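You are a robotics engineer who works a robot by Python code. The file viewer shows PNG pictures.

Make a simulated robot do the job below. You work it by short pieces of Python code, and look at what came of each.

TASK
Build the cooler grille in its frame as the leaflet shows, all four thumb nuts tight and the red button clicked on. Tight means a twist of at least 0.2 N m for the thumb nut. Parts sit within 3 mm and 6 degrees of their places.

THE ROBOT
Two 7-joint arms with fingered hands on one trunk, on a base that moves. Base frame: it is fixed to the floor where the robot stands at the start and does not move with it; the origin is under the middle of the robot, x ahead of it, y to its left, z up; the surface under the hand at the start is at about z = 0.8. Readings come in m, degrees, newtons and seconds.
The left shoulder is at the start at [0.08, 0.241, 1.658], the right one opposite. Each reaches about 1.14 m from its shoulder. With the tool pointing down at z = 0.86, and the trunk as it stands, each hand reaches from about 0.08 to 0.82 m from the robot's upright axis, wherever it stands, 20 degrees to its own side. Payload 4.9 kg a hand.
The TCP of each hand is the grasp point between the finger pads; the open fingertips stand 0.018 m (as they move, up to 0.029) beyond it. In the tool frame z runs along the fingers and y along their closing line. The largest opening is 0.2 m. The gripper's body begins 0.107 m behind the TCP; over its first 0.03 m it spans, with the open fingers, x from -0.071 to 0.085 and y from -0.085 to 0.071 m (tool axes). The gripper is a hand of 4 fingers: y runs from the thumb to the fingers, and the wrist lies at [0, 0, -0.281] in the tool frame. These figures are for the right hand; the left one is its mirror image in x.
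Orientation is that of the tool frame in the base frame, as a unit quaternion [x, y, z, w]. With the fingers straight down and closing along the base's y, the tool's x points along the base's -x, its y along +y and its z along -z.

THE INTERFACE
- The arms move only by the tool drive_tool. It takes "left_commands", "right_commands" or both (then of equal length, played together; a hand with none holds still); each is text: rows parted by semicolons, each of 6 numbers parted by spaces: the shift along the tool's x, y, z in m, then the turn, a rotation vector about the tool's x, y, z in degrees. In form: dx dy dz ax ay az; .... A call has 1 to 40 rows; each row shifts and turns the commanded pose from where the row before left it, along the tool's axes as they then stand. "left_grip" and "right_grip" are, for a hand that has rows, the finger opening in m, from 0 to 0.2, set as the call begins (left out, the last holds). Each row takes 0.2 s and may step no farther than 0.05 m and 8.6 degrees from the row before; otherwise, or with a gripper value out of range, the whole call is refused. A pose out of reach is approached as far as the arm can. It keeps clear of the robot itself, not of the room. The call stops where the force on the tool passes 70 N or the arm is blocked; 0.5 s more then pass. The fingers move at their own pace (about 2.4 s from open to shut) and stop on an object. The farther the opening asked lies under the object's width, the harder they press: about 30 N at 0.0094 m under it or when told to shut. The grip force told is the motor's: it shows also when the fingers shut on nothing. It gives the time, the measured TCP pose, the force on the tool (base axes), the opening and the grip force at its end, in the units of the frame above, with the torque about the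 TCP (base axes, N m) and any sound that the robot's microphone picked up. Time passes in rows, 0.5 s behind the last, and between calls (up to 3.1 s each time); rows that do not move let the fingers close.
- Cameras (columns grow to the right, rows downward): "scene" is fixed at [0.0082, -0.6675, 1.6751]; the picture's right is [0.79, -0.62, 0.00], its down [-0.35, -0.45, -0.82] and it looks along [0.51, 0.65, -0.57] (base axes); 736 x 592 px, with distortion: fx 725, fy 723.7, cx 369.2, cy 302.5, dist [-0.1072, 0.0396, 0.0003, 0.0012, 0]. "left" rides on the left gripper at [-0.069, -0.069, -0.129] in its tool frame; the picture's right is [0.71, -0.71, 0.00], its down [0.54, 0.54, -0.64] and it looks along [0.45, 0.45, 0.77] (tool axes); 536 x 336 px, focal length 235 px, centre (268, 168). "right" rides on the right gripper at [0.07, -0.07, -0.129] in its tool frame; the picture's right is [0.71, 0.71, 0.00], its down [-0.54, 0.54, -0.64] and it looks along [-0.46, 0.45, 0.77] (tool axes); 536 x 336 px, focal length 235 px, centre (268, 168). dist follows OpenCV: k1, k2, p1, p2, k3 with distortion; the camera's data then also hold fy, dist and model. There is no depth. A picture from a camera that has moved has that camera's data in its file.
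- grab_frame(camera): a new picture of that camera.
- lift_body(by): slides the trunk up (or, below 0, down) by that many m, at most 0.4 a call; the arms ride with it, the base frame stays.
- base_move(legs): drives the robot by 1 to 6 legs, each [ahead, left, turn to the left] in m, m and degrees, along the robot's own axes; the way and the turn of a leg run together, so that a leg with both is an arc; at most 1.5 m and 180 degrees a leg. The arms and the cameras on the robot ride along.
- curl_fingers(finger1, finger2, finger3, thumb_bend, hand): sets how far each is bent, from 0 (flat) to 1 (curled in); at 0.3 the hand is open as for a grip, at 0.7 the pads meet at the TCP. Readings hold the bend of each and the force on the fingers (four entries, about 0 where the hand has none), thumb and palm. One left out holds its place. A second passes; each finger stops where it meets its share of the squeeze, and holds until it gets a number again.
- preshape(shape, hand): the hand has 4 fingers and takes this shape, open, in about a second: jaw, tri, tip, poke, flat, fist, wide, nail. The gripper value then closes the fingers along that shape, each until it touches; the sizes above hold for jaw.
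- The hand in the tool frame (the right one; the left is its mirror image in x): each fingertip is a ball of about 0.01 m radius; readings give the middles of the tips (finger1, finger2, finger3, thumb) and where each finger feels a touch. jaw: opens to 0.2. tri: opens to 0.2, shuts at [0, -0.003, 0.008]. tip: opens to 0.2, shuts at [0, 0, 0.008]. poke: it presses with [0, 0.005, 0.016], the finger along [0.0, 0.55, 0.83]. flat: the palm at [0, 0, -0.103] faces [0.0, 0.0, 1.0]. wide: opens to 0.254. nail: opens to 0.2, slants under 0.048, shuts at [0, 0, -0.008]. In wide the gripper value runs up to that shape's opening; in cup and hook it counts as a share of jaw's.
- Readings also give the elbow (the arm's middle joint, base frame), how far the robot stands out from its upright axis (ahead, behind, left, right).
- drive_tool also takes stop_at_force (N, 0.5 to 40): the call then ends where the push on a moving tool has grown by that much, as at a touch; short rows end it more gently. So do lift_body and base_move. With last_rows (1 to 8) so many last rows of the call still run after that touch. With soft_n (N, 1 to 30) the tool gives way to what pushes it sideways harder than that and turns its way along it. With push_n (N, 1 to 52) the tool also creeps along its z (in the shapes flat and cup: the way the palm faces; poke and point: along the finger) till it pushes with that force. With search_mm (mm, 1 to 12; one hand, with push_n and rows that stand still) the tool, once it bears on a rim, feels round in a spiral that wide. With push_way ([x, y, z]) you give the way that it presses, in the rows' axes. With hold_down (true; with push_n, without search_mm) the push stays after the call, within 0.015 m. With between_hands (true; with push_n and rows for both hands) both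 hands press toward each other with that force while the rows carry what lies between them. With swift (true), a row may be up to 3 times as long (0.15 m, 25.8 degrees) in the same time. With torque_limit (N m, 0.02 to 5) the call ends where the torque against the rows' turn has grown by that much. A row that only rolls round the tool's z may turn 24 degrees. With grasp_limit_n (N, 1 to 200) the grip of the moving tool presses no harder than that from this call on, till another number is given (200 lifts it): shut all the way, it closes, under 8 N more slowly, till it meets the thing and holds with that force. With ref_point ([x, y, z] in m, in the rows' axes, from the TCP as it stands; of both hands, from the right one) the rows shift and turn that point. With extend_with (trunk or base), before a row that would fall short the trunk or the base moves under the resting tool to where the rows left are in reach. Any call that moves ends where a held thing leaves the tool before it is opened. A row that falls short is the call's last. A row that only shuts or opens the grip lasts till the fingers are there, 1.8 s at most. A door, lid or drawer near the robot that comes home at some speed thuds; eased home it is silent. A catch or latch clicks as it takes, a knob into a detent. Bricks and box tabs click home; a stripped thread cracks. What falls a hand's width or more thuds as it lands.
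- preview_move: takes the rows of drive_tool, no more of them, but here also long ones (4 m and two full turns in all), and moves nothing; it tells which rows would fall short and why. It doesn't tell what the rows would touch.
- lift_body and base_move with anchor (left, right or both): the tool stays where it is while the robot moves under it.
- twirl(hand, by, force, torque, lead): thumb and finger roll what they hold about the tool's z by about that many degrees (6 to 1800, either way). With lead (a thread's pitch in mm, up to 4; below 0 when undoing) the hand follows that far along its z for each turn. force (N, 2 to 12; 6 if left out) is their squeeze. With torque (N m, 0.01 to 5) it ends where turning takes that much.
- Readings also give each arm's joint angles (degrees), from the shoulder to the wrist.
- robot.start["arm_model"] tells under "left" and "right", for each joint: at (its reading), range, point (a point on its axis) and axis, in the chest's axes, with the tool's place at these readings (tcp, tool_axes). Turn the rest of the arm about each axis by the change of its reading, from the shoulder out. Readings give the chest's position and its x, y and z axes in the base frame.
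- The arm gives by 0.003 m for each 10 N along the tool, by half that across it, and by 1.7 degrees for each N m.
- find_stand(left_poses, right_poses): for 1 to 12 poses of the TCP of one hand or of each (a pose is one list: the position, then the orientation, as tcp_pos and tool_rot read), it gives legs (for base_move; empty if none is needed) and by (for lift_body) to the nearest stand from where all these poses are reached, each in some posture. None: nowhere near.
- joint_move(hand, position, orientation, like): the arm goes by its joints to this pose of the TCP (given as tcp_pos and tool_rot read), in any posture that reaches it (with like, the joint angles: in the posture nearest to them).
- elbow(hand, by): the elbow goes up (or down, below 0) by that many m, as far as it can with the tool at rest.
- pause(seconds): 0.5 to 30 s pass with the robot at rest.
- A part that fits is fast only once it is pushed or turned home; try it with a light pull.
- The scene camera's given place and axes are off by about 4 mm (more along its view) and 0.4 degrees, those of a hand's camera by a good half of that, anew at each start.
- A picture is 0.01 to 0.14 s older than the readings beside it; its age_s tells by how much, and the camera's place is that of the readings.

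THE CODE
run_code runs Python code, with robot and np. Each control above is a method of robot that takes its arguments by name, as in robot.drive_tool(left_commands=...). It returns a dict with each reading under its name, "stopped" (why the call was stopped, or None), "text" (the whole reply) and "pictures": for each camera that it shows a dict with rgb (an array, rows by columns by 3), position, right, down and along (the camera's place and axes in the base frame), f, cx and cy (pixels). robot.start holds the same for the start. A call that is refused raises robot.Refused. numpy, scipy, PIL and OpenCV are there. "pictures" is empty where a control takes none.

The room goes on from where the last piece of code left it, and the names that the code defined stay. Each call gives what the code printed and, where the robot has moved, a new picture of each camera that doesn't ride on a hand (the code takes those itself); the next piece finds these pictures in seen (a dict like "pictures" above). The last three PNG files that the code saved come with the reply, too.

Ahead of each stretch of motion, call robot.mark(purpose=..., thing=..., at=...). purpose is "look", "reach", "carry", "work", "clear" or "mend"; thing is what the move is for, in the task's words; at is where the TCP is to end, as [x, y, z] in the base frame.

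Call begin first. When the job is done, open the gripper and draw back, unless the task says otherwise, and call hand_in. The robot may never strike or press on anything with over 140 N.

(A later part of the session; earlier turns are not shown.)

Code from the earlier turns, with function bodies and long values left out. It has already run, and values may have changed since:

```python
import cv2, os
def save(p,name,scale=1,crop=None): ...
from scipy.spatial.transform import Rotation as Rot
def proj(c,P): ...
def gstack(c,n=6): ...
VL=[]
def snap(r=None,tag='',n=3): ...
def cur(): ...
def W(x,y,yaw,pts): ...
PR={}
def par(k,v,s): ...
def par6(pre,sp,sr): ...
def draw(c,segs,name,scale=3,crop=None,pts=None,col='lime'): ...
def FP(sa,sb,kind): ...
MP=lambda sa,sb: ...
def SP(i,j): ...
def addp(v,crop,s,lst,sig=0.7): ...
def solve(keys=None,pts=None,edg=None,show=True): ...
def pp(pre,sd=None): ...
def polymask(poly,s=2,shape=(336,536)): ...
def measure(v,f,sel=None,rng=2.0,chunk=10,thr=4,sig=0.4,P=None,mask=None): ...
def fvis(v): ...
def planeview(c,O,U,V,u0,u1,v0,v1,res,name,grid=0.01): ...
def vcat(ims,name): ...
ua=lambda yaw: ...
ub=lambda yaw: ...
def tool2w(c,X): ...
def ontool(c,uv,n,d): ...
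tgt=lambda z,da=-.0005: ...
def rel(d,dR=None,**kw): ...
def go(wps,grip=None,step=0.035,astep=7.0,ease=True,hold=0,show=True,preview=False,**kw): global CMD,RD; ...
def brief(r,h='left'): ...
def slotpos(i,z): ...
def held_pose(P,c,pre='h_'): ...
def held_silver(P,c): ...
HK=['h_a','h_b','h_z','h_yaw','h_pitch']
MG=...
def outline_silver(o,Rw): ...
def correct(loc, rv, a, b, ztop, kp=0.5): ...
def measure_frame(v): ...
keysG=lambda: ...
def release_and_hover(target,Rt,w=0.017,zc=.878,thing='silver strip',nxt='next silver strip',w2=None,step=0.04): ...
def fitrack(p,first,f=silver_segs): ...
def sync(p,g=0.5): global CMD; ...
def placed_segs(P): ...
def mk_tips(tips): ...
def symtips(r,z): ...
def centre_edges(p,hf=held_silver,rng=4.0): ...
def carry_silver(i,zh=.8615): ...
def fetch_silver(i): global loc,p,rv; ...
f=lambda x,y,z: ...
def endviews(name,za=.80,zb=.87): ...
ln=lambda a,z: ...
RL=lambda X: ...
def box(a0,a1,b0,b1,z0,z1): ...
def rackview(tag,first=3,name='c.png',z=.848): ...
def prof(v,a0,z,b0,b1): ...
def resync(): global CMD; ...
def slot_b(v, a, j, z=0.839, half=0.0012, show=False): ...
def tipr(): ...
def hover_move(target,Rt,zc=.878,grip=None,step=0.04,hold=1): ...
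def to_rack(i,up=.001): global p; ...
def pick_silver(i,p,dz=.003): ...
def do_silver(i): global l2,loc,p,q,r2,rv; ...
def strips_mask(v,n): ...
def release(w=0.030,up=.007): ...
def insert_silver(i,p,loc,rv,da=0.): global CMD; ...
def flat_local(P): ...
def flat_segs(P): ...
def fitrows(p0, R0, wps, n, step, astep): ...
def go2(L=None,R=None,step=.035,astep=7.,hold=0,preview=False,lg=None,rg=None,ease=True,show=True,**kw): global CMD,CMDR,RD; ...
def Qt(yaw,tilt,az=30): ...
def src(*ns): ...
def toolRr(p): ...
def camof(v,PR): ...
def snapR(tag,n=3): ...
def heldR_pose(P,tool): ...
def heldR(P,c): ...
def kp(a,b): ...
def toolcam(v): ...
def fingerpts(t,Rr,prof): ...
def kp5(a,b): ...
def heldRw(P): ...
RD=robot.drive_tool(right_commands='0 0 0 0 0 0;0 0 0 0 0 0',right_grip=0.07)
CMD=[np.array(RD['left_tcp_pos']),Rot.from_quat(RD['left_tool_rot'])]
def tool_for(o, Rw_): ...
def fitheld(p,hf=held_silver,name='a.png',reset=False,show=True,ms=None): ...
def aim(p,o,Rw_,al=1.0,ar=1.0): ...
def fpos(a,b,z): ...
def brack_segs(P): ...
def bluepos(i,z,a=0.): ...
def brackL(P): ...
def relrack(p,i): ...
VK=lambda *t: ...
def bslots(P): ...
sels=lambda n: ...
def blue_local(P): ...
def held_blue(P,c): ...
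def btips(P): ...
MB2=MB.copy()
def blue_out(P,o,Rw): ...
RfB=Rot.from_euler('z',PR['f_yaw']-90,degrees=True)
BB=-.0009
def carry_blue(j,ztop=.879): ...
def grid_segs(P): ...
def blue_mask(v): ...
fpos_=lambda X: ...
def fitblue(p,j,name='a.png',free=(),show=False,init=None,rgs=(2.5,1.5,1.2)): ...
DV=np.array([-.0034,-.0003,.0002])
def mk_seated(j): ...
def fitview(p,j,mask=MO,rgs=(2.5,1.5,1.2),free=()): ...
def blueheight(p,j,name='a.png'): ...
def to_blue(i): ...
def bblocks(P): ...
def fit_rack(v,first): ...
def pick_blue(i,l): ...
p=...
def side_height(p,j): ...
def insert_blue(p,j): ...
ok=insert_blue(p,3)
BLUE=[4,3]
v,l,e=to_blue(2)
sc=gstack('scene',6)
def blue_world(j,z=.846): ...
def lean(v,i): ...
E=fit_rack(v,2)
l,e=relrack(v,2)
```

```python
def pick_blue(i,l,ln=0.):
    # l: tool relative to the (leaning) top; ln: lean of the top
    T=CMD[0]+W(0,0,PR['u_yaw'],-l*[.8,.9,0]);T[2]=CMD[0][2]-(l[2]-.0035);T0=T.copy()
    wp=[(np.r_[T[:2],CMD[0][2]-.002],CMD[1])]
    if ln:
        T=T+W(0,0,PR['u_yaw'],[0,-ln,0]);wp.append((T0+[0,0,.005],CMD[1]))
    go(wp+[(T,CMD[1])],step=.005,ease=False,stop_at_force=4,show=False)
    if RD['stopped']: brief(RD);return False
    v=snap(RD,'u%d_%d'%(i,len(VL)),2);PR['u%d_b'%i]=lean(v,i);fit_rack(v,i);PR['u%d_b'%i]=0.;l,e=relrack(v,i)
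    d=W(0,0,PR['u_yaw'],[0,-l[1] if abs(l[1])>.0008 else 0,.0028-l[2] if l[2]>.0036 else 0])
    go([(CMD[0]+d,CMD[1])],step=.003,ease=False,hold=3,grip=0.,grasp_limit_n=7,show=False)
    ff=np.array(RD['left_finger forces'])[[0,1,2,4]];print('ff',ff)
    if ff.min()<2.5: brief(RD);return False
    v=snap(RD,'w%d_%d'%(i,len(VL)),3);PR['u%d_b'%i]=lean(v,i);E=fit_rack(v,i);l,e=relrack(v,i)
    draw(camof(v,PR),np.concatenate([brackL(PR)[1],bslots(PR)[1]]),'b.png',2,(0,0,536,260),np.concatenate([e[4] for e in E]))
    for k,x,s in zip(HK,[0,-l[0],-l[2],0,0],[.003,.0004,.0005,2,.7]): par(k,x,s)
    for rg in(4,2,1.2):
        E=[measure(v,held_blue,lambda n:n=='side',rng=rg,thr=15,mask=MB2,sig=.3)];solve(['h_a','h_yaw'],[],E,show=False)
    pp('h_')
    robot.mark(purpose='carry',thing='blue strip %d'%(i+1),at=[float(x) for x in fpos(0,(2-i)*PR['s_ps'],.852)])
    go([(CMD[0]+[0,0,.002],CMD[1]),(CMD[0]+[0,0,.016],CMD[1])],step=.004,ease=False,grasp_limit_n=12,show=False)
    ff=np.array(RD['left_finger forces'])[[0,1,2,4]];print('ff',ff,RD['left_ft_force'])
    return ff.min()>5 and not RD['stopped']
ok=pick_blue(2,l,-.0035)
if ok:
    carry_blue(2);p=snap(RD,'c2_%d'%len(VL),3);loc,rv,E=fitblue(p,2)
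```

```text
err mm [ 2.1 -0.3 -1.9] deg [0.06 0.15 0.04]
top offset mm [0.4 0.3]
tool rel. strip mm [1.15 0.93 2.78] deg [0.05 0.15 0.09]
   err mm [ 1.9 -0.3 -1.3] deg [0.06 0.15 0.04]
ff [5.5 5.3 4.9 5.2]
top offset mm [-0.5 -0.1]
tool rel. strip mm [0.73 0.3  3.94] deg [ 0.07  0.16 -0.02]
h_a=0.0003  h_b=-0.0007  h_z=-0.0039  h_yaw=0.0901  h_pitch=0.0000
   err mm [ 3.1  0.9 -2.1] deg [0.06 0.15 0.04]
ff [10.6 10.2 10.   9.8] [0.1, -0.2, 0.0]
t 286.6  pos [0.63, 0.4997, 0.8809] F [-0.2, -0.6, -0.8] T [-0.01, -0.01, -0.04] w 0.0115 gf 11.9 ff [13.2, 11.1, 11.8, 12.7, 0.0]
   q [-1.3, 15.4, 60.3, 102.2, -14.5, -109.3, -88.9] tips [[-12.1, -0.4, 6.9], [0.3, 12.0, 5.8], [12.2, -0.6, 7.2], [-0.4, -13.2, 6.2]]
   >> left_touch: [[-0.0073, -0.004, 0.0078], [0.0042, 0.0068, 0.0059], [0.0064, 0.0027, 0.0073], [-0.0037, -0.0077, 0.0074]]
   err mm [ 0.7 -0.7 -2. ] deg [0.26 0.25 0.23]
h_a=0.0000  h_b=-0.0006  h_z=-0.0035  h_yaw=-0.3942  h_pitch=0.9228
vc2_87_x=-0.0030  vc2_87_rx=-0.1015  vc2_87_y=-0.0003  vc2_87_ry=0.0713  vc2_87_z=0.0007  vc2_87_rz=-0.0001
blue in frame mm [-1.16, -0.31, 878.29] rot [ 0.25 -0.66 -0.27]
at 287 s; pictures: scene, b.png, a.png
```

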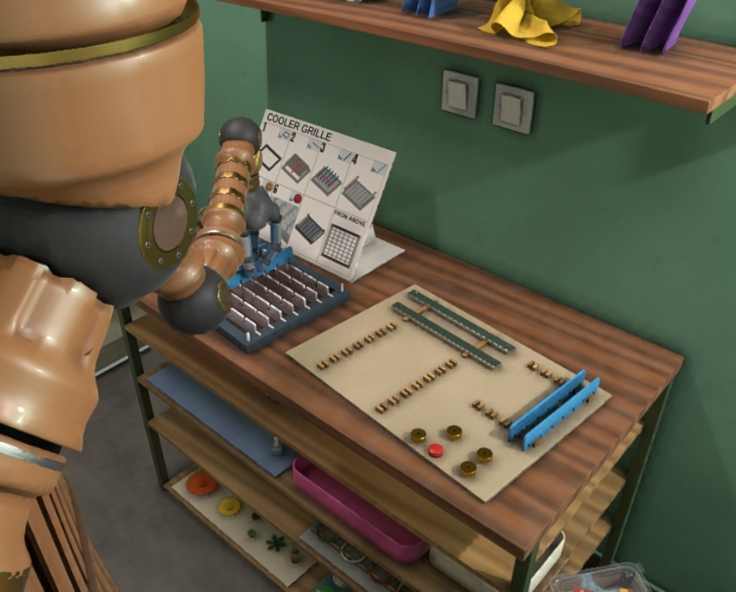

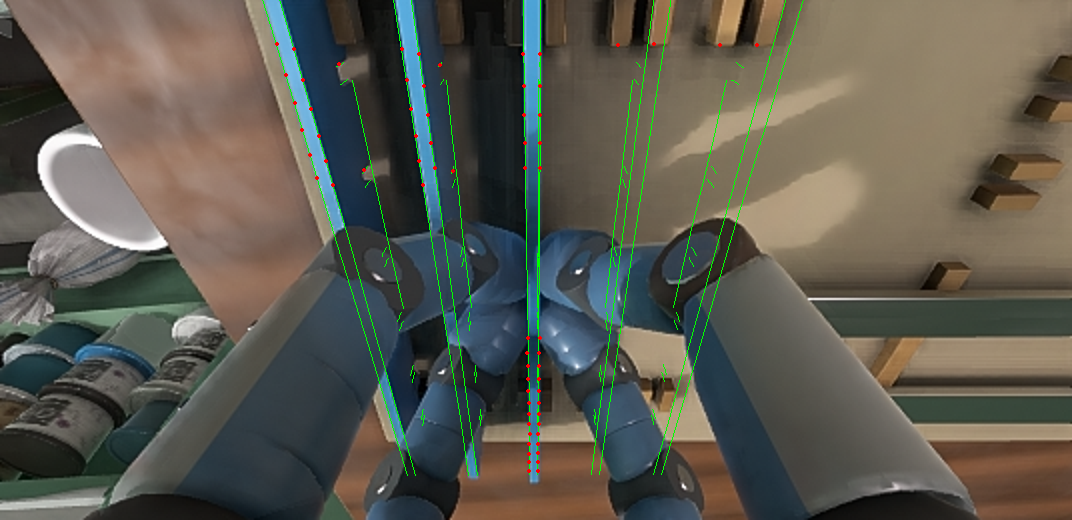

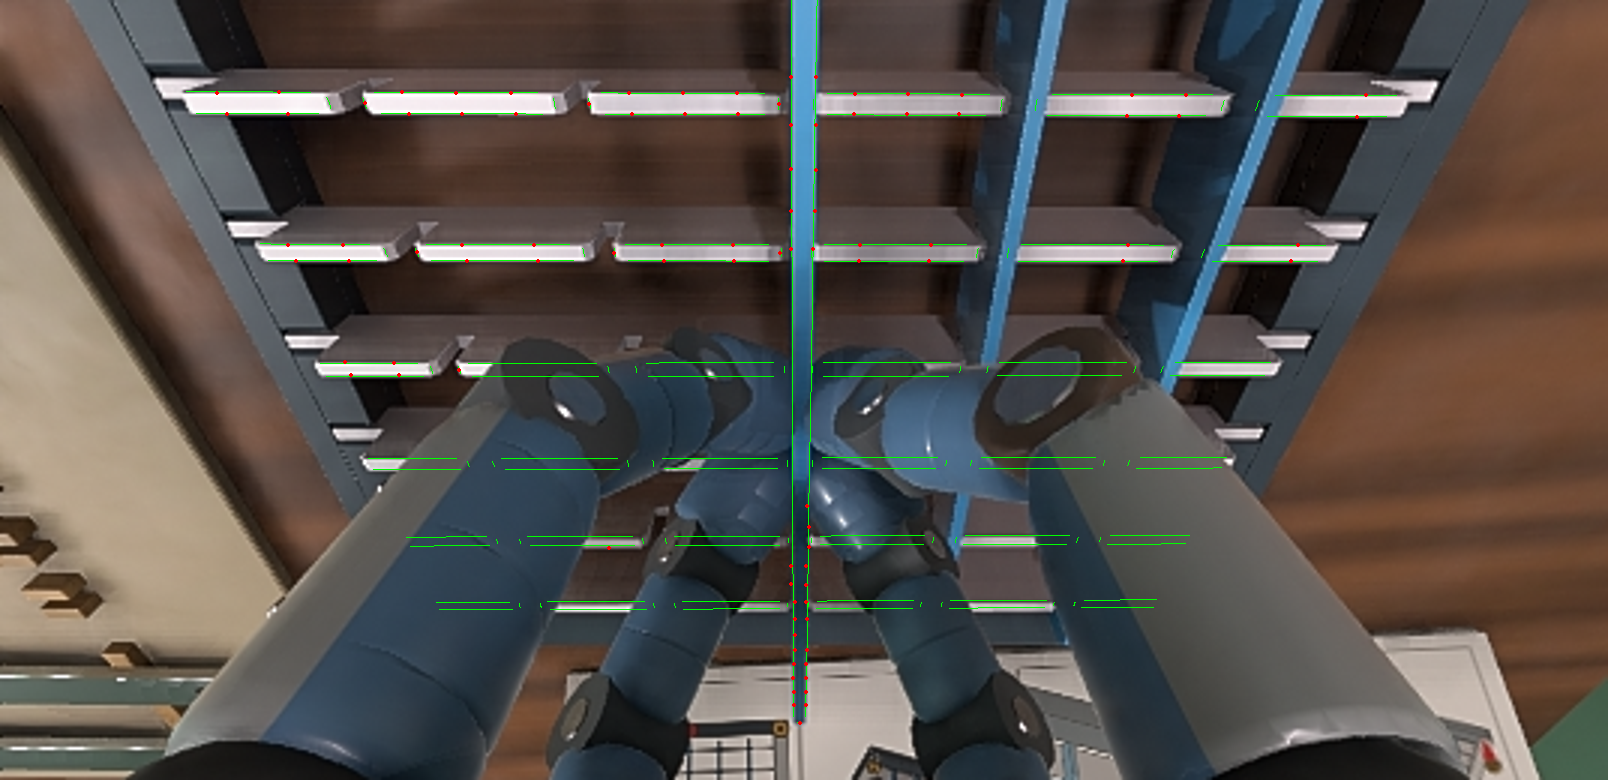

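```python
MGB=MG.copy();MGB[176:184,196:212]=1;MGB[176:184,322:342]=1;MGB[198:207,186:202]=1;MGB[198:207,326:348]=1
def fitblue(p,j,name='a.png',free=(),show=False,init=None,rgs=(2.5,1.5,1.2)):
    pre='v'+p['tag']+'_';par6(pre,.002,.2);d=DV if init is None else init
    for k,x in zip('xyz',d): par(pre+k,x,.0015)
    par(pre+'rx',-.2,.12);par(pre+'ry',.35,.12)
    mk=MG.copy();mk[:,261:273]=0;mk&=1-blue_mask(p)
    for rg in(5,2.5,1.2):
        Eh=[measure(p,held_blue,lambda n:n=='side',rng=rg,thr=12,mask=MB2,sig=.3)];solve(['h_a','h_yaw'],[],Eh,show=False)
    Eh.append(measure(p,held_blue,lambda n:n=='tip',rng=4,thr=5,sig=.3))
    for rg in rgs:
        E=Eh+[measure(p,grid_segs,lambda n:n[:4]=='side',rng=rg,thr=20,mask=mk,sig=.4,chunk=12),measure(p,grid_segs,lambda n:n[:2]=='mo' and (int(n[3])==j or (int(n[3])<j)==(n[4]=='+')),rng=rg+.5,thr=15,mask=mk,sig=.4)]
        sd=solve(HK+VK(p['tag'])+list(free),[],[e for e in E if len(e[2])],show=show and rg<1.3)
    c=camof(p,PR);o,Rw=held_pose(PR,c);loc=W(0,0,-PR['f_yaw'],o-[PR['f_x'],PR['f_y'],0]);loc[1]-=(j-2)*PR['s_ps']
    rv=W(0,0,-PR['f_yaw'],(Rw*RfB.inv()).as_rotvec(degrees=True))
    print('blue in frame mm',(loc*1e3).round(2).tolist(),'rot',rv.round(2),'held',[round(PR[k],4) for k in HK])
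    if name: draw(c,np.concatenate([held_blue(PR,c)[1],grid_segs(PR)[1]]),name,2,(0,0,536,260),np.concatenate([e[4] for e in E]))
    return loc,rv,E
loc,rv,E=fitblue(p,2,name=None)
def finish_blue(j):
    robot.mark(purpose='clear',thing='blue strip %d'%(5-j),at=[float(CMD[0][0]),float(CMD[0][1]),.868])
    ok=release(w=.028,up=.012);q=snap(RD,'f%d_%d'%(j,len(VL)),3);z=blueheight(q,j,'b.png');BLUE.append(j)
    return ok and abs(z-.8462)<.0018
ok=insert_blue(p,2);print(ok)
if ok: ok=finish_blue(2);print(ok)
if ok: v,l,e=to_blue(3);ln=lean(v,3)
```

```text
blue in frame mm [-0.97, -0.24, 878.17] rot [ 0.16 -0.33 -0.32] held [np.float64(0.0001), np.float64(-0.0006), np.float64(-0.0035), np.float64(-0.4264), np.float64(0.9321)]
   err mm [ 0.8 -1.4 -0.9] deg [ 0.    0.36 -0.09]
blue in frame mm [0.39, -1.36, 868.91] rot [-0.37  0.07 -0.47] held [np.float64(0.0002), np.float64(-0.0006), np.float64(-0.0035), np.float64(-0.5174), np.float64(0.9146)]
t 290.6 STOPPED pos [0.633, 0.4983, 0.8586] F [0.4, 1.6, 2.3] T [-0.01, 0.0, -0.02] w 0.0115 gf 12.4 ff [16.1, 12.8, 13.0, 14.5, 0.0]
   q [-1.2, 14.8, 60.3, 99.2, -13.7, -106.8, -87.5] tips [[-12.1, -0.4, 6.9], [0.3, 12.0, 6.0], [12.0, -0.1, 7.3], [-0.8, -13.2, 6.3]]
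   >> left_touch: [[-0.0079, -0.003, 0.0082], [0.0043, 0.0072, 0.0069], [0.0069, 0.0045, 0.0065], [-0.0049, -0.0075, 0.0072]]
   >> stopped in row 10 (left hand): the force on the tool changed by as much as was asked; the commanded pose now lies on the row's line, as far along as the tool got
   err mm [ 3.  -1.9  0. ] deg [-0.1   0.31  0.15]
blue in frame mm [-0.21, -1.33, 854.47] rot [-0.38  0.7  -0.09] held [np.float64(0.0001), np.float64(-0.0007), np.float64(-0.0035), np.float64(-0.5951), np.float64(0.3895)]
True
   err mm [ 1.6 -2.  -1.1] deg [-0.1   0.31  0.15]
   released: r [23.3 23.3 24.7 24. ] ff [0.0, 0.0, 0.0, 0.0, 0.0, 0.0]
far tip z 0.8461
True
   err mm [ 1.8 -0.9 -1.2] deg [-0.1   0.31  0.15]
   err mm [-0.  -1.3 -2.8] deg [-0.1  -0.05  0.19]
tool rel. strip mm [ 1.64  0.08 22.75] deg [-0.09 -0.08  0.32]
tips r [17.8 18.3 18.6 19.5] 42 3
top offset mm [0.1 0.2]
at 297 s; pictures: scene, b.png, a.png
```

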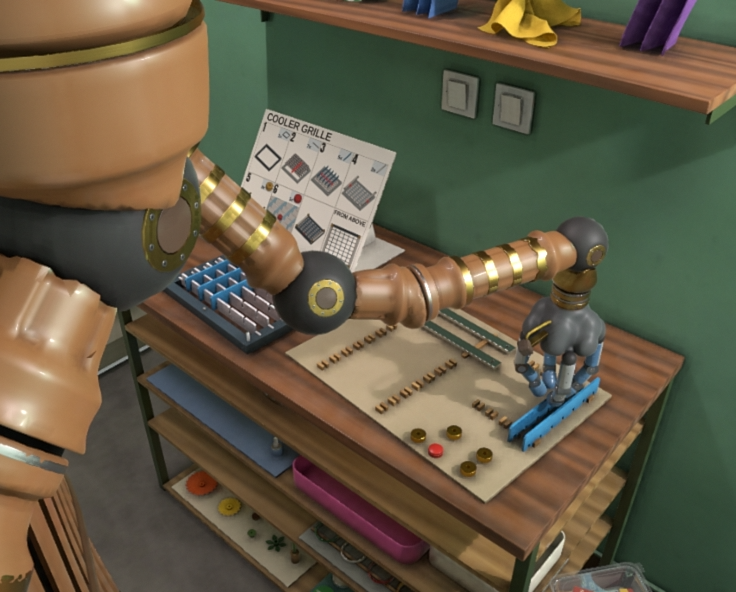

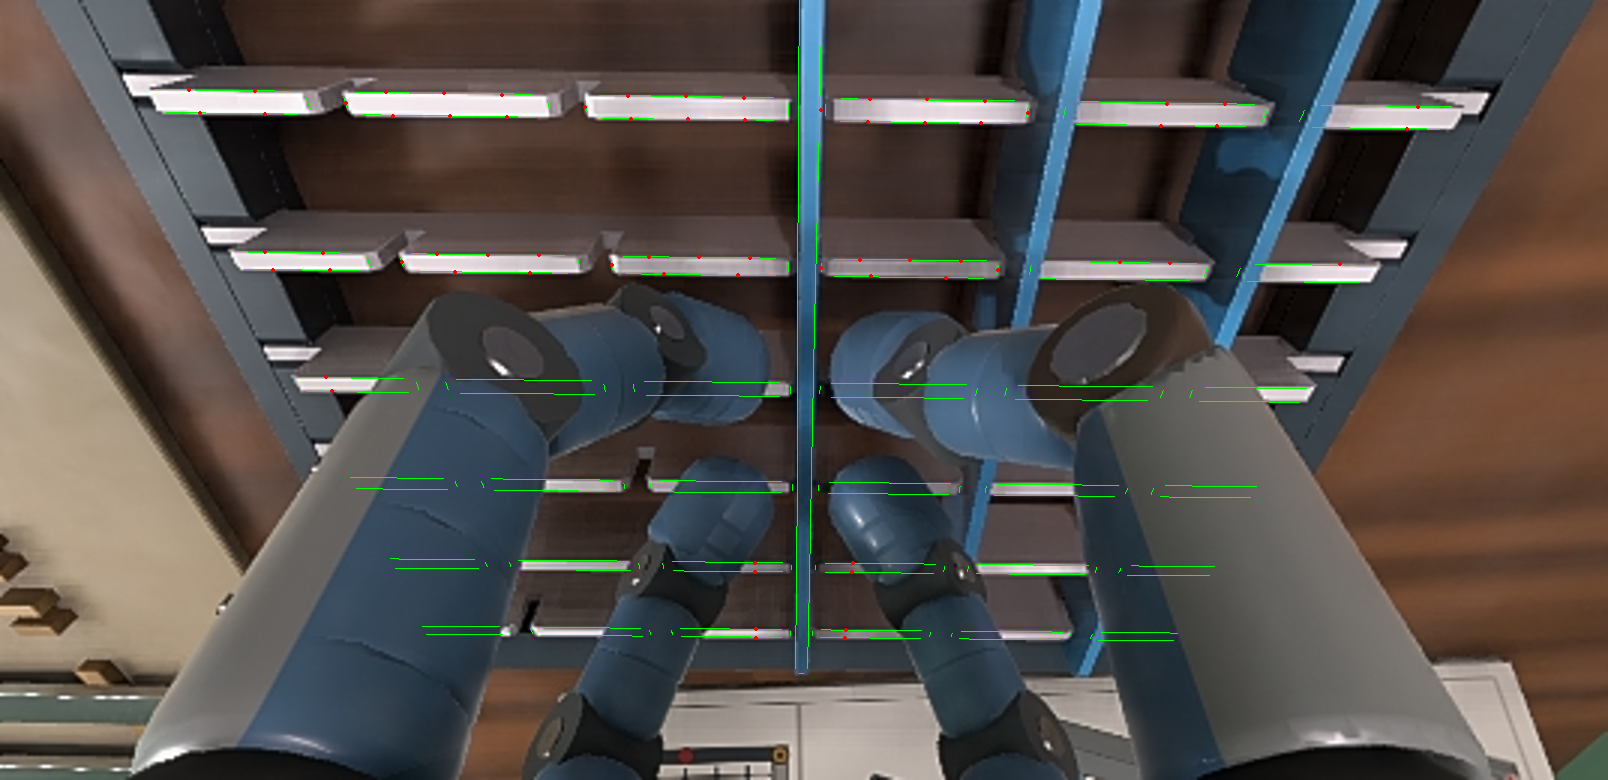

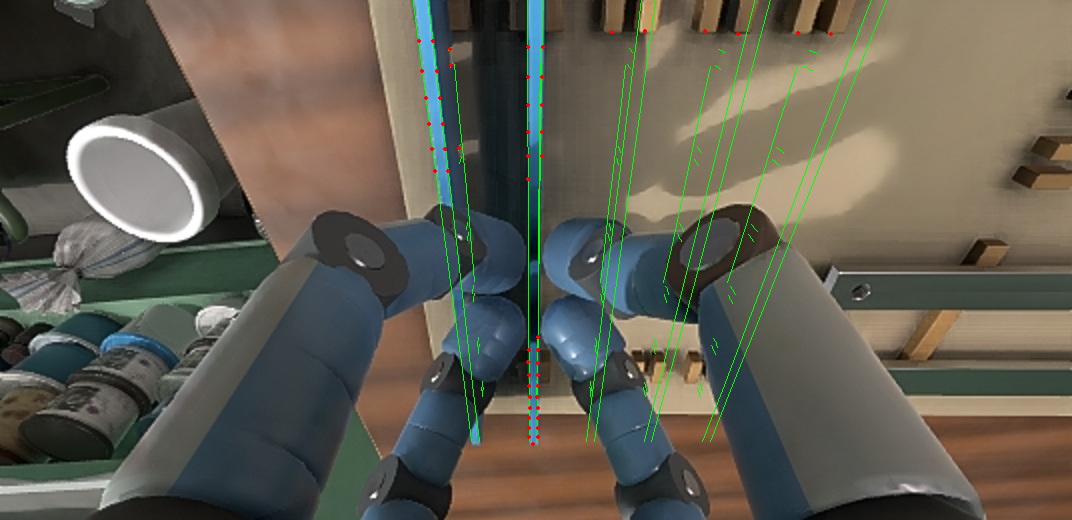

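```python
ok=pick_blue(3,l)
if ok:
    carry_blue(1);p=snap(RD,'c1_%d'%len(VL),3);loc,rv,E=fitblue(p,1)
```

```text
err mm [ 3.2  0.1 -2.5] deg [0.   0.   0.19]
top offset mm [0.3 0.1]
tool rel. strip mm [ 2.88  0.79 -1.42] deg [ 0.02 -0.08  0.32]
   err mm [ 2.6 -0.4 -0.4] deg [0.   0.   0.19]
ff [5.8 4.8 5.3 5.3]
top offset mm [0.3 0.7]
tool rel. strip mm [1.23 0.54 5.82] deg [-0.08  0.02  0.14]
h_a=0.0005  h_b=-0.0012  h_z=-0.0058  h_yaw=-0.0879  h_pitch=0.0000
   err mm [ 2.8 -0.1 -1.5] deg [-0.06 -0.15  0.19]
ff [10.   8.6  9.1  9.6] [0.3, 0.4, 0.0]
t 306.6  pos [0.6366, 0.4527, 0.8828] F [0.1, -0.1, -0.7] T [0.02, 0.0, -0.02] w 0.0103 gf 11.7 ff [15.7, 13.0, 14.8, 15.3, 0.0]
   q [-8.8, 11.5, 60.6, 105.6, -10.7, -110.9, -81.0] tips [[-12.2, 1.1, 7.5], [-1.0, 11.3, 7.0], [10.4, -1.4, 7.1], [-1.0, -12.1, 6.8]]
   >> left_touch: [[-0.0075, -0.0027, 0.0072], [0.0019, 0.0074, 0.0058], [0.0068, 0.0026, 0.0073], [-0.0033, -0.0065, 0.0071]]
   err mm [ 1.8 -0.3 -2. ] deg [0.   0.   0.31]
blue in frame mm [0.23, -0.35, 877.19] rot [-0.04  0.46  0.02] held [np.float64(0.0004), np.float64(-0.0012), np.float64(-0.0057), np.float64(-0.2223), np.float64(-0.0213)]
at 307 s; pictures: scene, b.png, a.png
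```

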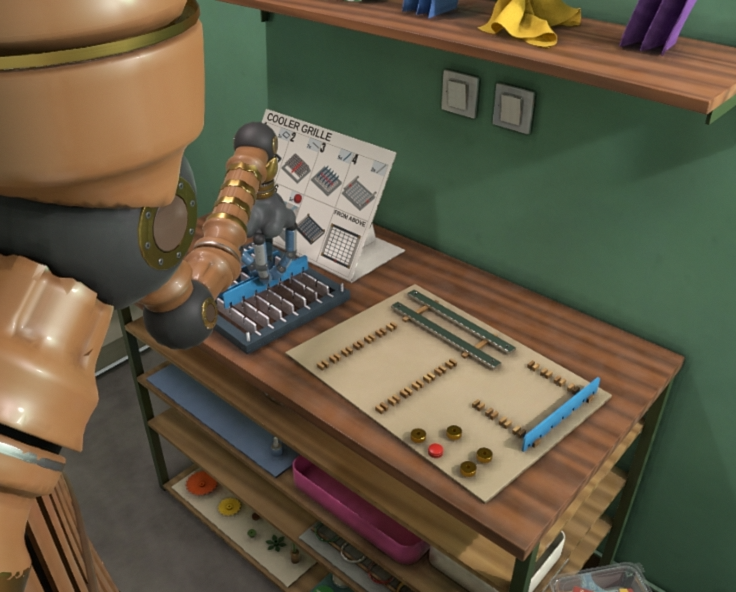

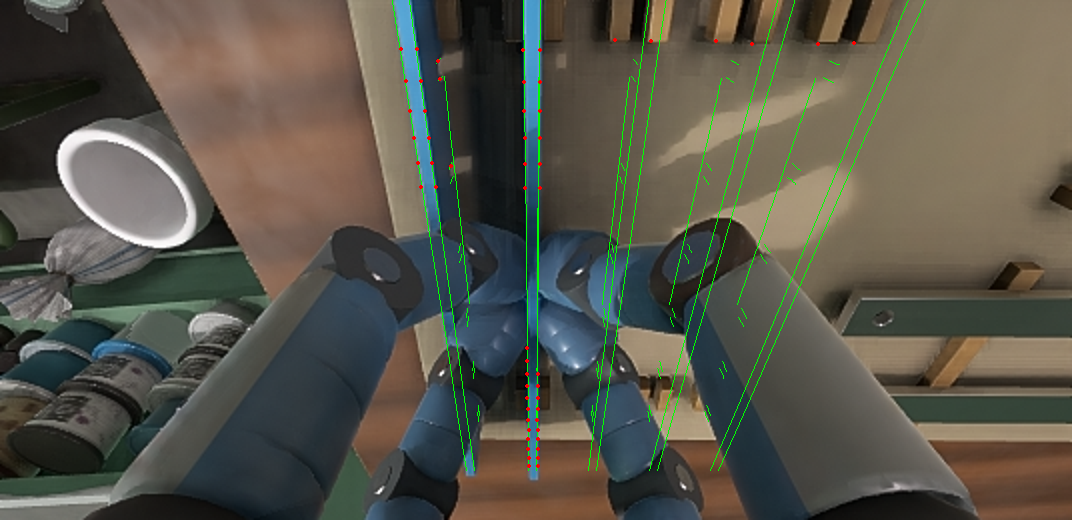

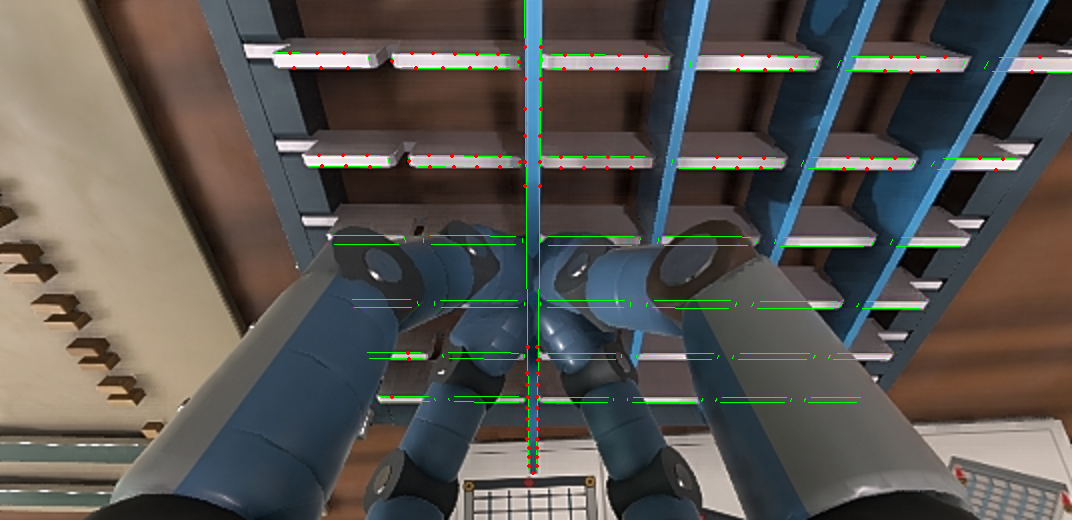

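```python
def scene_held(p,j,name='b.png'):
    s=gstack('scene',5);s['cal']='sc';tool=camof(p,PR)['tool']
    def hb(P):
        o,Rw=held_pose(P,{'tool':tool});L=P['u_L'];t=P['u_t']/2;H=.0358
        sg=np.array([[[-t,-L+.005,0],[-t,-.045,0]],[[-t,.065,0],[-t,L-.005,0]],[[-t,-L,-.005],[-t,-L,-H+.004]],[[t,L,-.005],[t,L,-H+.004]],[[t,-L+.002,-H],[t,L-.002,-H]]])
        return ['top','top','e0','e1','bot'],o+Rw.apply(sg.reshape(-1,3)).reshape(sg.shape)
    s2=dict(s);bl=np.clip(2*(s['rgbf'][...,2]-s['rgbf'][...,0]),0,255);s2['rgbf']=np.dstack([bl]*3)
    par('h_z',-.002,.003);par('h_pitch',PR['h_pitch'],1.5);par('h_b',PR['h_b'],.0008)
    for rg in(3,2,1.2):
        E=[measure(s2,hb,rng=rg,thr=12,sig=.6),measure(p,held_blue,lambda n:n=='tip',rng=4,thr=5,sig=.3)];sd=solve(['h_z','h_pitch','h_b'],[],E,show=False)
    pp('h_',sd);u=proj(camof(s,PR),tool[0]).astype(int)
    draw(camof(s,PR),hb(PR)[1],name,8,(u[0]-60,u[1]-30,u[0]+60,u[1]+50),E[0][4])
    par('h_z',PR['h_z'],.0005);par('h_b',PR['h_b'],.0004);par('h_pitch',PR['h_pitch'],.7)
scene_held(p,1);loc,rv,E=fitblue(p,1)
```

```text
h_a=0.0004  h_b=-0.0001(0.0006)  h_z=-0.0055(0.0004)  h_yaw=-0.2223  h_pitch=0.5262(0.2557)
blue in frame mm [1.4, -0.33, 877.48] rot [-0.04 -0.13  0.04] held [np.float64(0.0004), np.float64(-0.0001), np.float64(-0.0054), np.float64(-0.2054), np.float64(0.5754)]
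at 307 s; pictures: b.png, a.png
```

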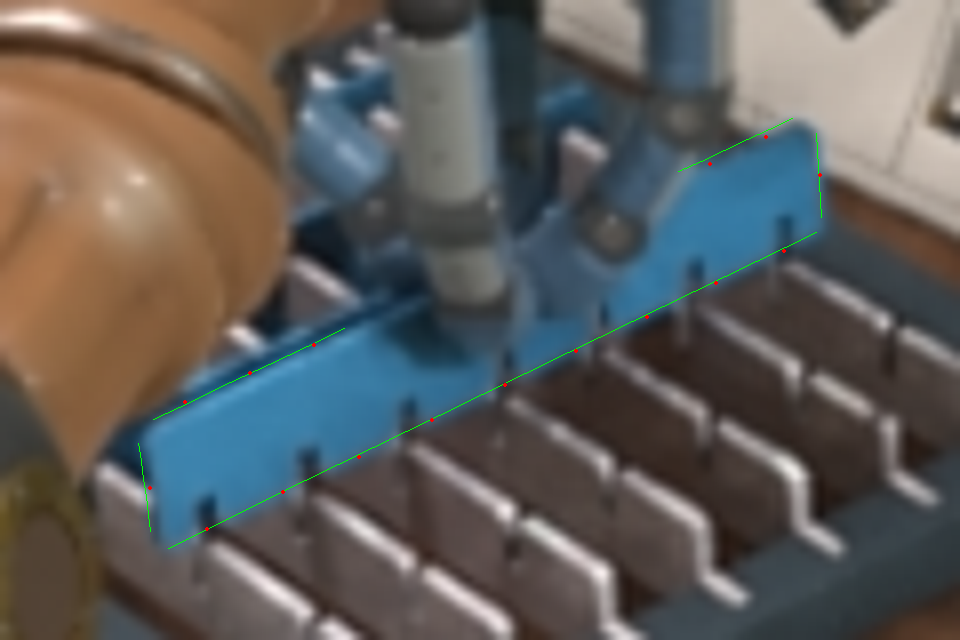

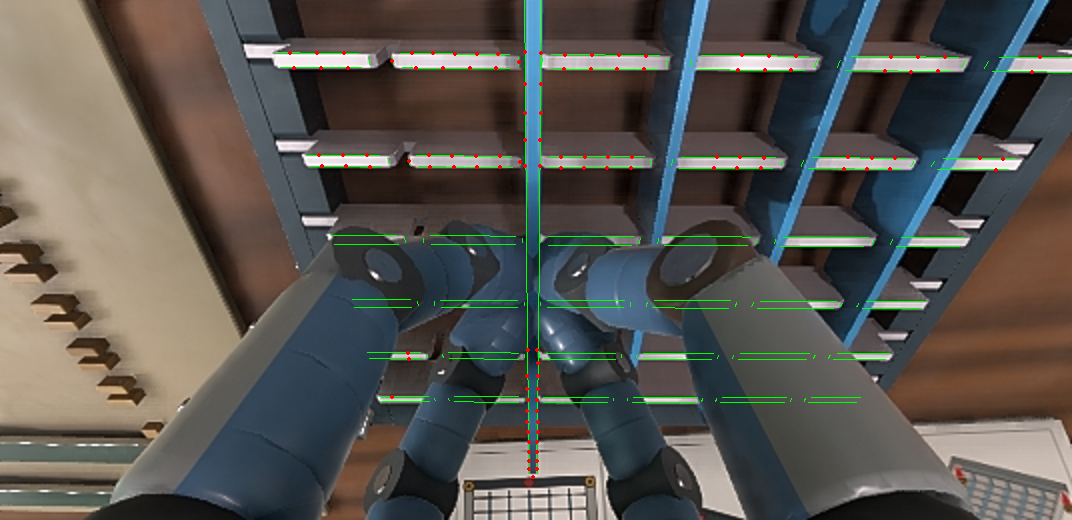

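```python
par('h_b',-.0007,.0003)
ok=insert_blue(p,1);print(ok)
if ok: ok=finish_blue(1);print(ok)
if ok: v,l,e=to_blue(4);ln=lean(v,4)
```

```text
err mm [ 2.  -0.3 -0. ] deg [-0.08 -0.03  0.35]
blue in frame mm [-0.26, -1.34, 868.42] rot [-0.14  1.13  0.09] held [np.float64(0.0006), np.float64(-0.0008), np.float64(-0.0058), np.float64(-0.1078), np.float64(-0.6131)]
t 310.8 STOPPED pos [0.6353, 0.4517, 0.8574] F [0.6, 0.6, 3.0] T [0.0, 0.02, 0.02] w 0.0103 gf 11.9 ff [18.4, 13.9, 15.6, 16.3, 0.0]
   q [-9.4, 10.0, 60.6, 103.0, -9.1, -107.8, -79.4] tips [[-12.2, 1.1, 7.5], [-1.1, 12.5, 7.1], [10.4, -1.4, 7.1], [-1.0, -12.1, 6.8]]
   >> left_touch: [[-0.0061, -0.0006, 0.008], [0.0032, 0.0083, 0.0057], [0.0064, 0.002, 0.0066], [-0.0033, -0.007, 0.007]]
   >> stopped in row 10 (left hand): the force on the tool changed by as much as was asked; the commanded pose now lies on the row's line, as far along as the tool got
   err mm [ 1.1 -1.   0. ] deg [-0.08 -0.03  0.4 ]
blue in frame mm [-0.35, -1.21, 852.38] rot [-0.11  0.68 -0.07] held [np.float64(0.0005), np.float64(-0.0008), np.float64(-0.0056), np.float64(-0.2729), np.float64(-0.1529)]
True
   err mm [ 1.1 -1.8  0.9] deg [ 0.08 -0.09  0.25]
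   released: r [24.2 24.6 23.8 23.1] ff [0.0, 0.0, 0.1, 0.1, 0.0, 0.0]
far tip z 0.8467
True
   err mm [ 2.2 -1.6  1.1] deg [ 0.08 -0.09  0.25]
   err mm [ 3.   1.5 -0.7] deg [0.11 0.3  0.4 ]
tool rel. strip mm [ 3.44  1.95 25.  ] deg [0.17 0.23 0.36]
tips r [17.9 18.1 18.9 18.9] 31 0
top offset mm [-0. -0.]
at 317 s; pictures: scene, b.png, a.png
```

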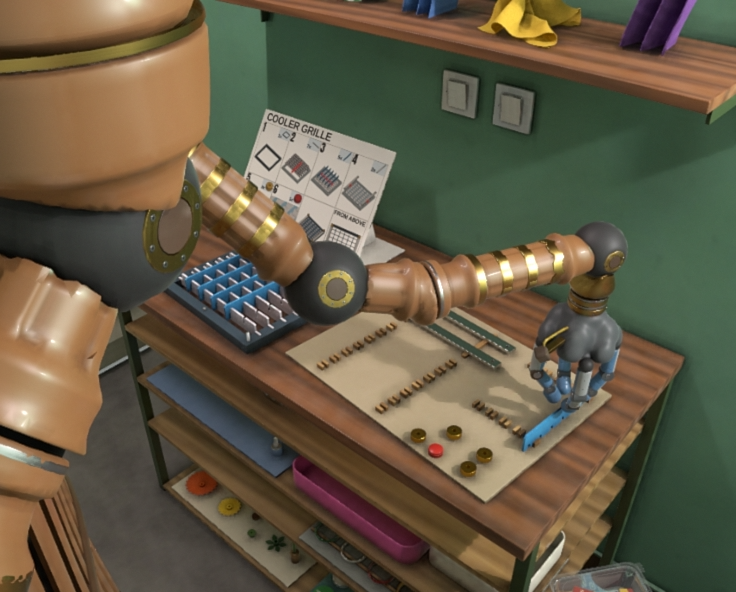

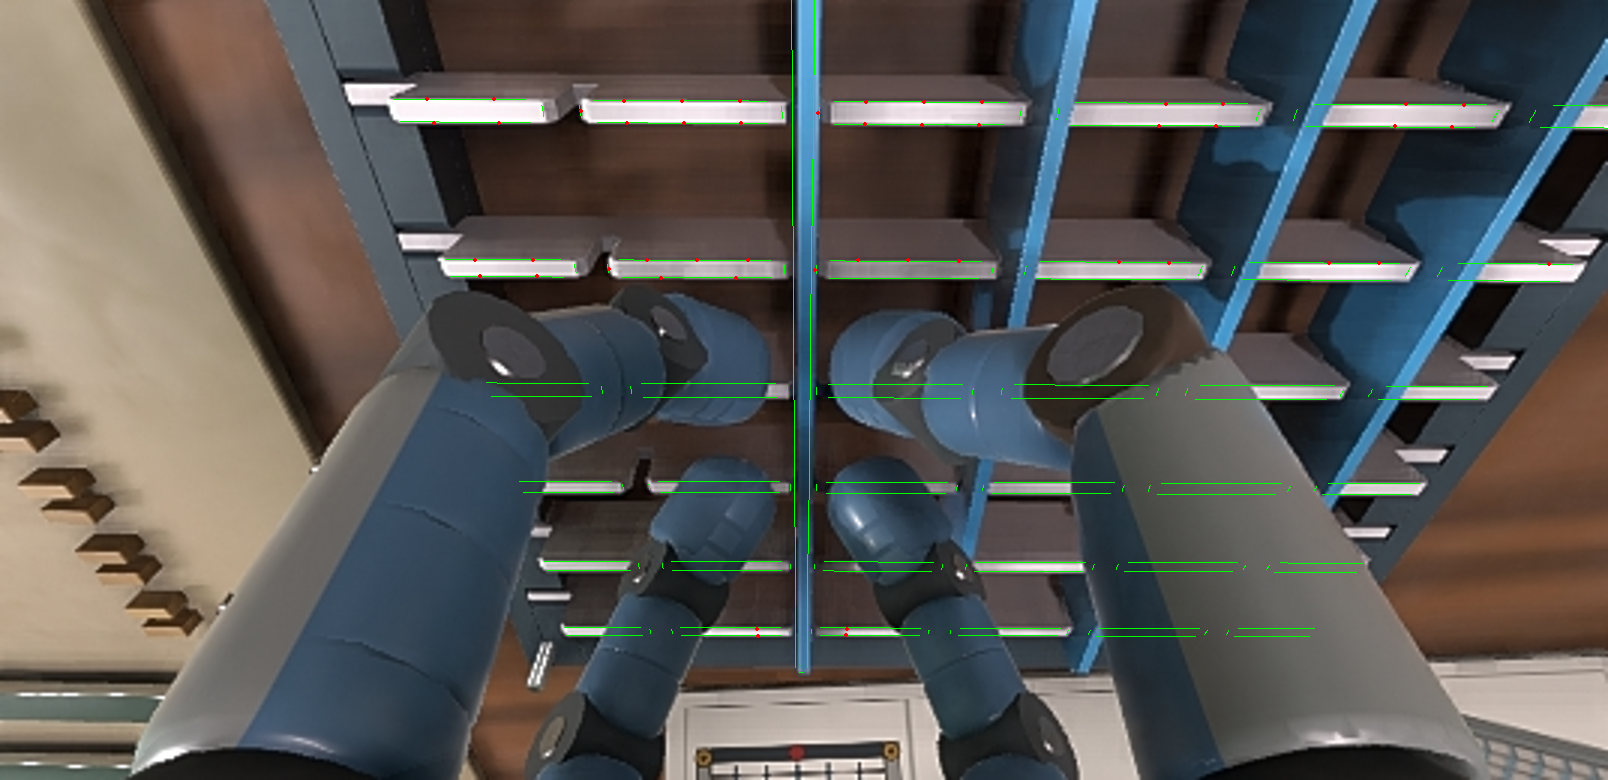

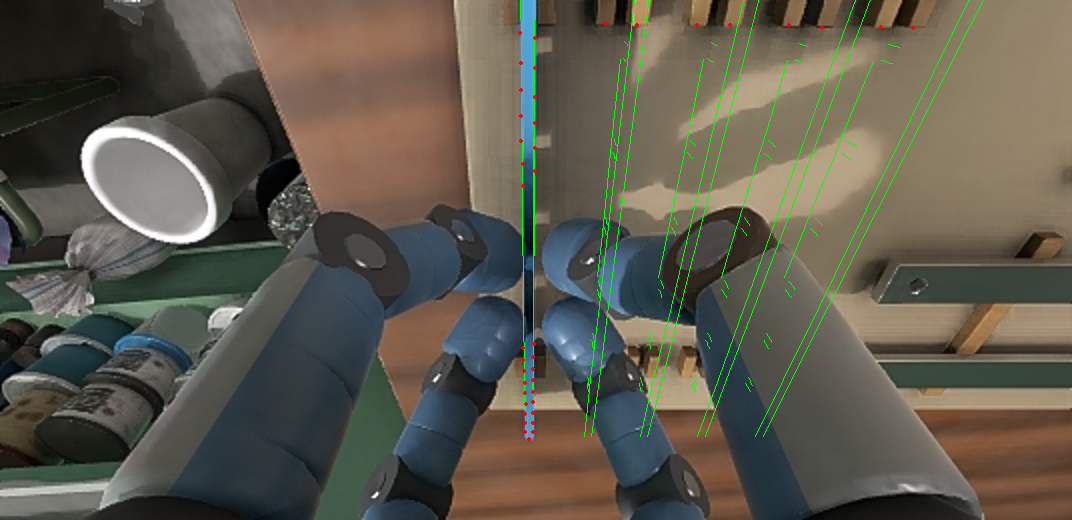

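```python
l2=l.copy();l2[2]+=.001
ok=pick_blue(4,l2)
if ok:
    carry_blue(0);p=snap(RD,'c0_%d'%len(VL),3);loc,rv,E=fitblue(p,0);hb0=PR['h_b'];scene_held(p,0,'c.png')
```

```text
err mm [2.3 0.  1.5] deg [0.06 0.15 0.3 ]
top offset mm [ 0.1 -0. ]
tool rel. strip mm [ 0.01 -0.21  3.4 ] deg [0.06 0.14 0.35]
   err mm [ 2.  -0.5  1.2] deg [0.11 0.3  0.3 ]
ff [5.5 5.  4.7 6.5]
top offset mm [-1.4 -1.4]
tool rel. strip mm [-0.16  0.68  3.65] deg [0.1  0.21 0.33]
h_a=0.0007  h_b=0.0002  h_z=-0.0036  h_yaw=-0.3421  h_pitch=0.0000
   err mm [ 2.7 -1.7  0.8] deg [0.06 0.15 0.3 ]
ff [10.6  8.8  9.1 10.7] [0.1, -0.1, 0.4]
t 326.6  pos [0.6396, 0.4039, 0.8828] F [0.0, -0.1, -0.1] T [-0.02, 0.03, -0.01] w 0.0088 gf 12.1 ff [13.9, 10.7, 11.6, 13.7, 0.0]
   q [-15.6, 6.8, 59.1, 108.5, -6.6, -111.9, -71.5] tips [[-11.7, -0.7, 6.7], [-1.2, 12.9, 6.9], [12.4, -0.2, 6.9], [-0.4, -12.4, 7.0]]
   >> left_touch: [[-0.0058, -0.0043, 0.0068], [0.0039, 0.0082, 0.007], [0.0071, 0.0041, 0.0075], [-0.0042, -0.0073, 0.0076]]
   err mm [ 1.3 -1.4  0.2] deg [0.31 0.15 0.06]
blue in frame mm [-0.36, -0.9, 879.79] rot [ 0.19 -0.9  -0.13] held [np.float64(0.0005), np.float64(0.0004), np.float64(-0.0031), np.float64(-0.4031), np.float64(1.4398)]
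h_a=0.0005  h_b=0.0005(0.0007)  h_z=-0.0018(0.0005)  h_yaw=-0.4031  h_pitch=0.8523(0.3085)
at 327 s; pictures: scene, b.png, a.png, c.png
```

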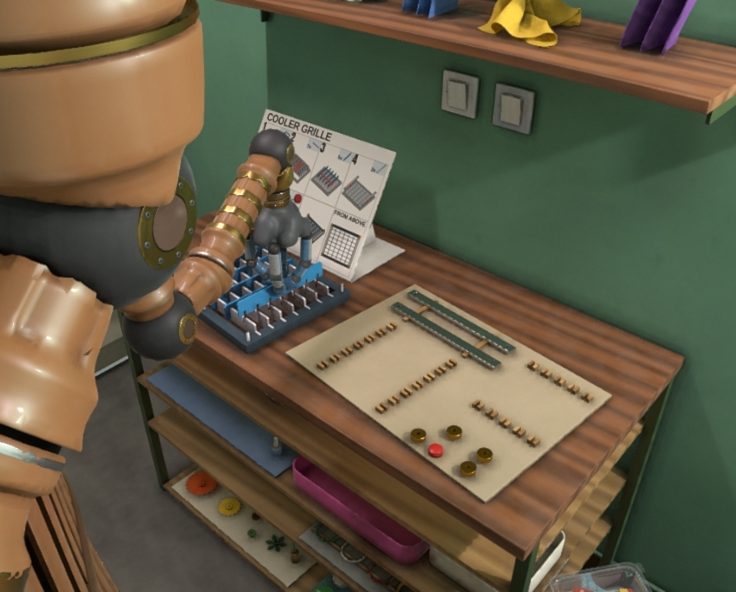

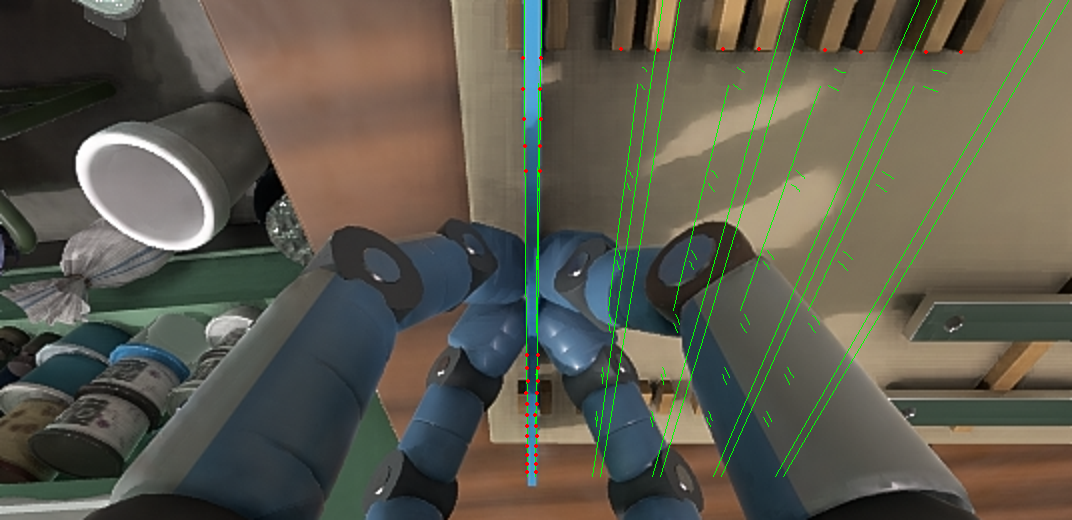

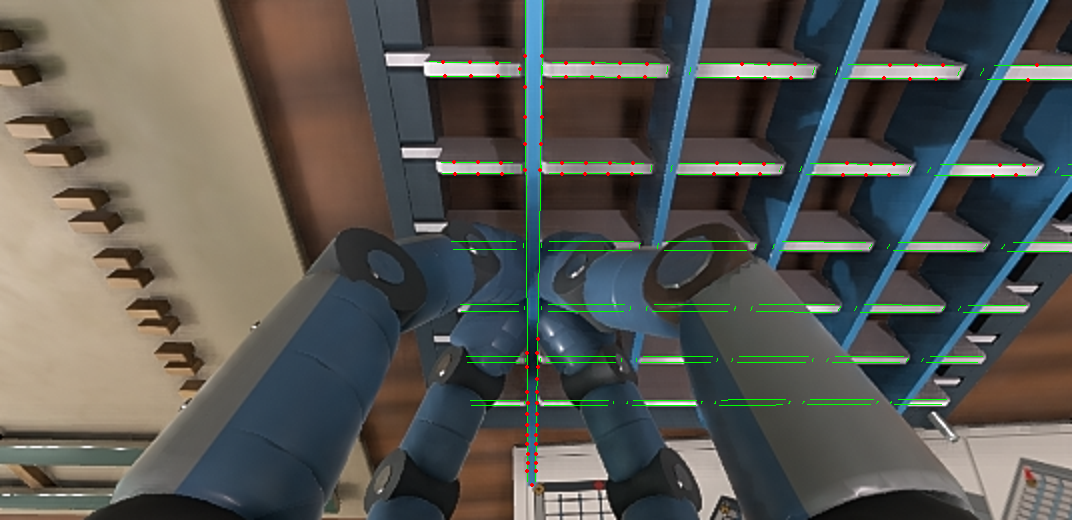

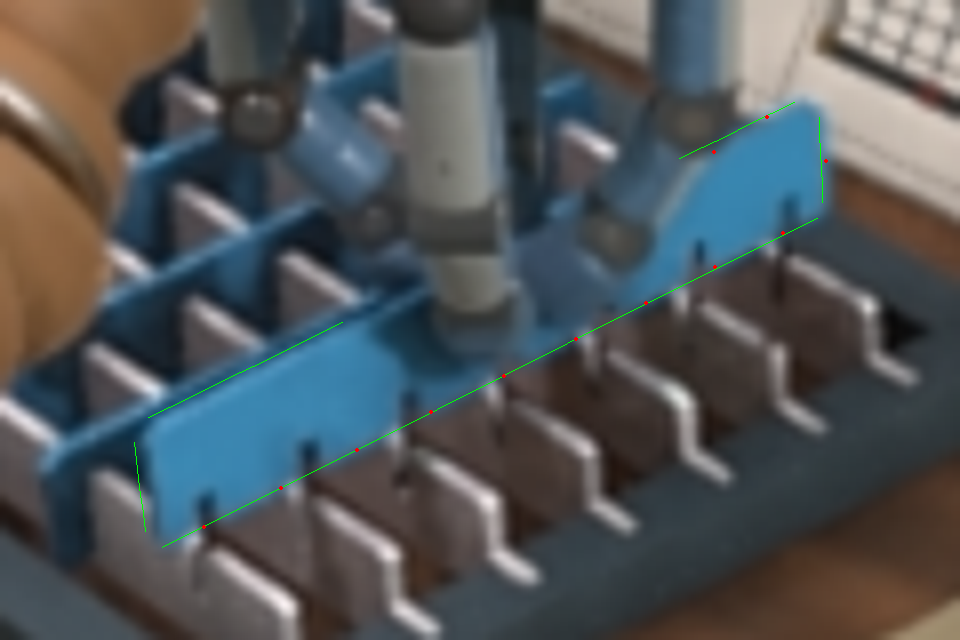

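```python
par('h_b',.0009,.0003);par('h_z',-.0025,.0005)
loc,rv,E=fitblue(p,0,name=None)
ok=insert_blue(p,0);print(ok)
if ok: ok=finish_blue(0);print(ok)
```

```text
blue in frame mm [0.21, -0.93, 880.53] rot [ 0.18 -0.42 -0.15] held [np.float64(0.0006), np.float64(0.0009), np.float64(-0.0023), np.float64(-0.4225), np.float64(0.9561)]
   err mm [ 0.6 -0.7 -0.7] deg [ 0.08  0.17 -0.14]
blue in frame mm [-0.15, -0.15, 867.01] rot [-0.21  0.41 -0.11] held [np.float64(0.0005), np.float64(0.0009), np.float64(-0.0025), np.float64(-0.3435), np.float64(0.5835)]
t 331.1 STOPPED pos [0.6382, 0.4032, 0.8526] F [0.1, 0.2, 1.4] T [-0.01, 0.01, 0.01] w 0.009 gf 12.4 ff [14.6, 12.4, 13.5, 14.6, 0.1]
   q [-15.8, 5.6, 58.7, 105.1, -5.2, -108.4, -70.2] tips [[-11.7, -0.7, 6.7], [-1.2, 12.9, 6.9], [12.4, -0.2, 6.9], [-0.4, -12.4, 7.0]]
   >> left_touch: [[-0.0071, -0.0042, 0.0071], [0.004, 0.0075, 0.0073], [0.0074, 0.003, 0.0086], [-0.0045, -0.0065, 0.0078]]
   >> stopped in row 10 (left hand): the force on the tool changed by as much as was asked; the commanded pose now lies on the row's line, as far along as the tool got
   err mm [-0.1 -1.5  0. ] deg [ 0.19  0.22 -0.2 ]
blue in frame mm [-0.34, -2.71, 850.73] rot [-0.13 -0.11 -0.08] held [np.float64(0.0005), np.float64(0.0009), np.float64(-0.0023), np.float64(-0.2937), np.float64(1.1209)]
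True
   err mm [ 1.7 -0.5  0.1] deg [ 0.19  0.22 -0.2 ]
   released: r [23.7 24.2 23.5 24.5] ff [0.0, 0.0, 0.0, 0.0, 0.0, 0.1]
far tip z 0.8461
True
at 333 s; pictures: scene, a.png, b.png
```

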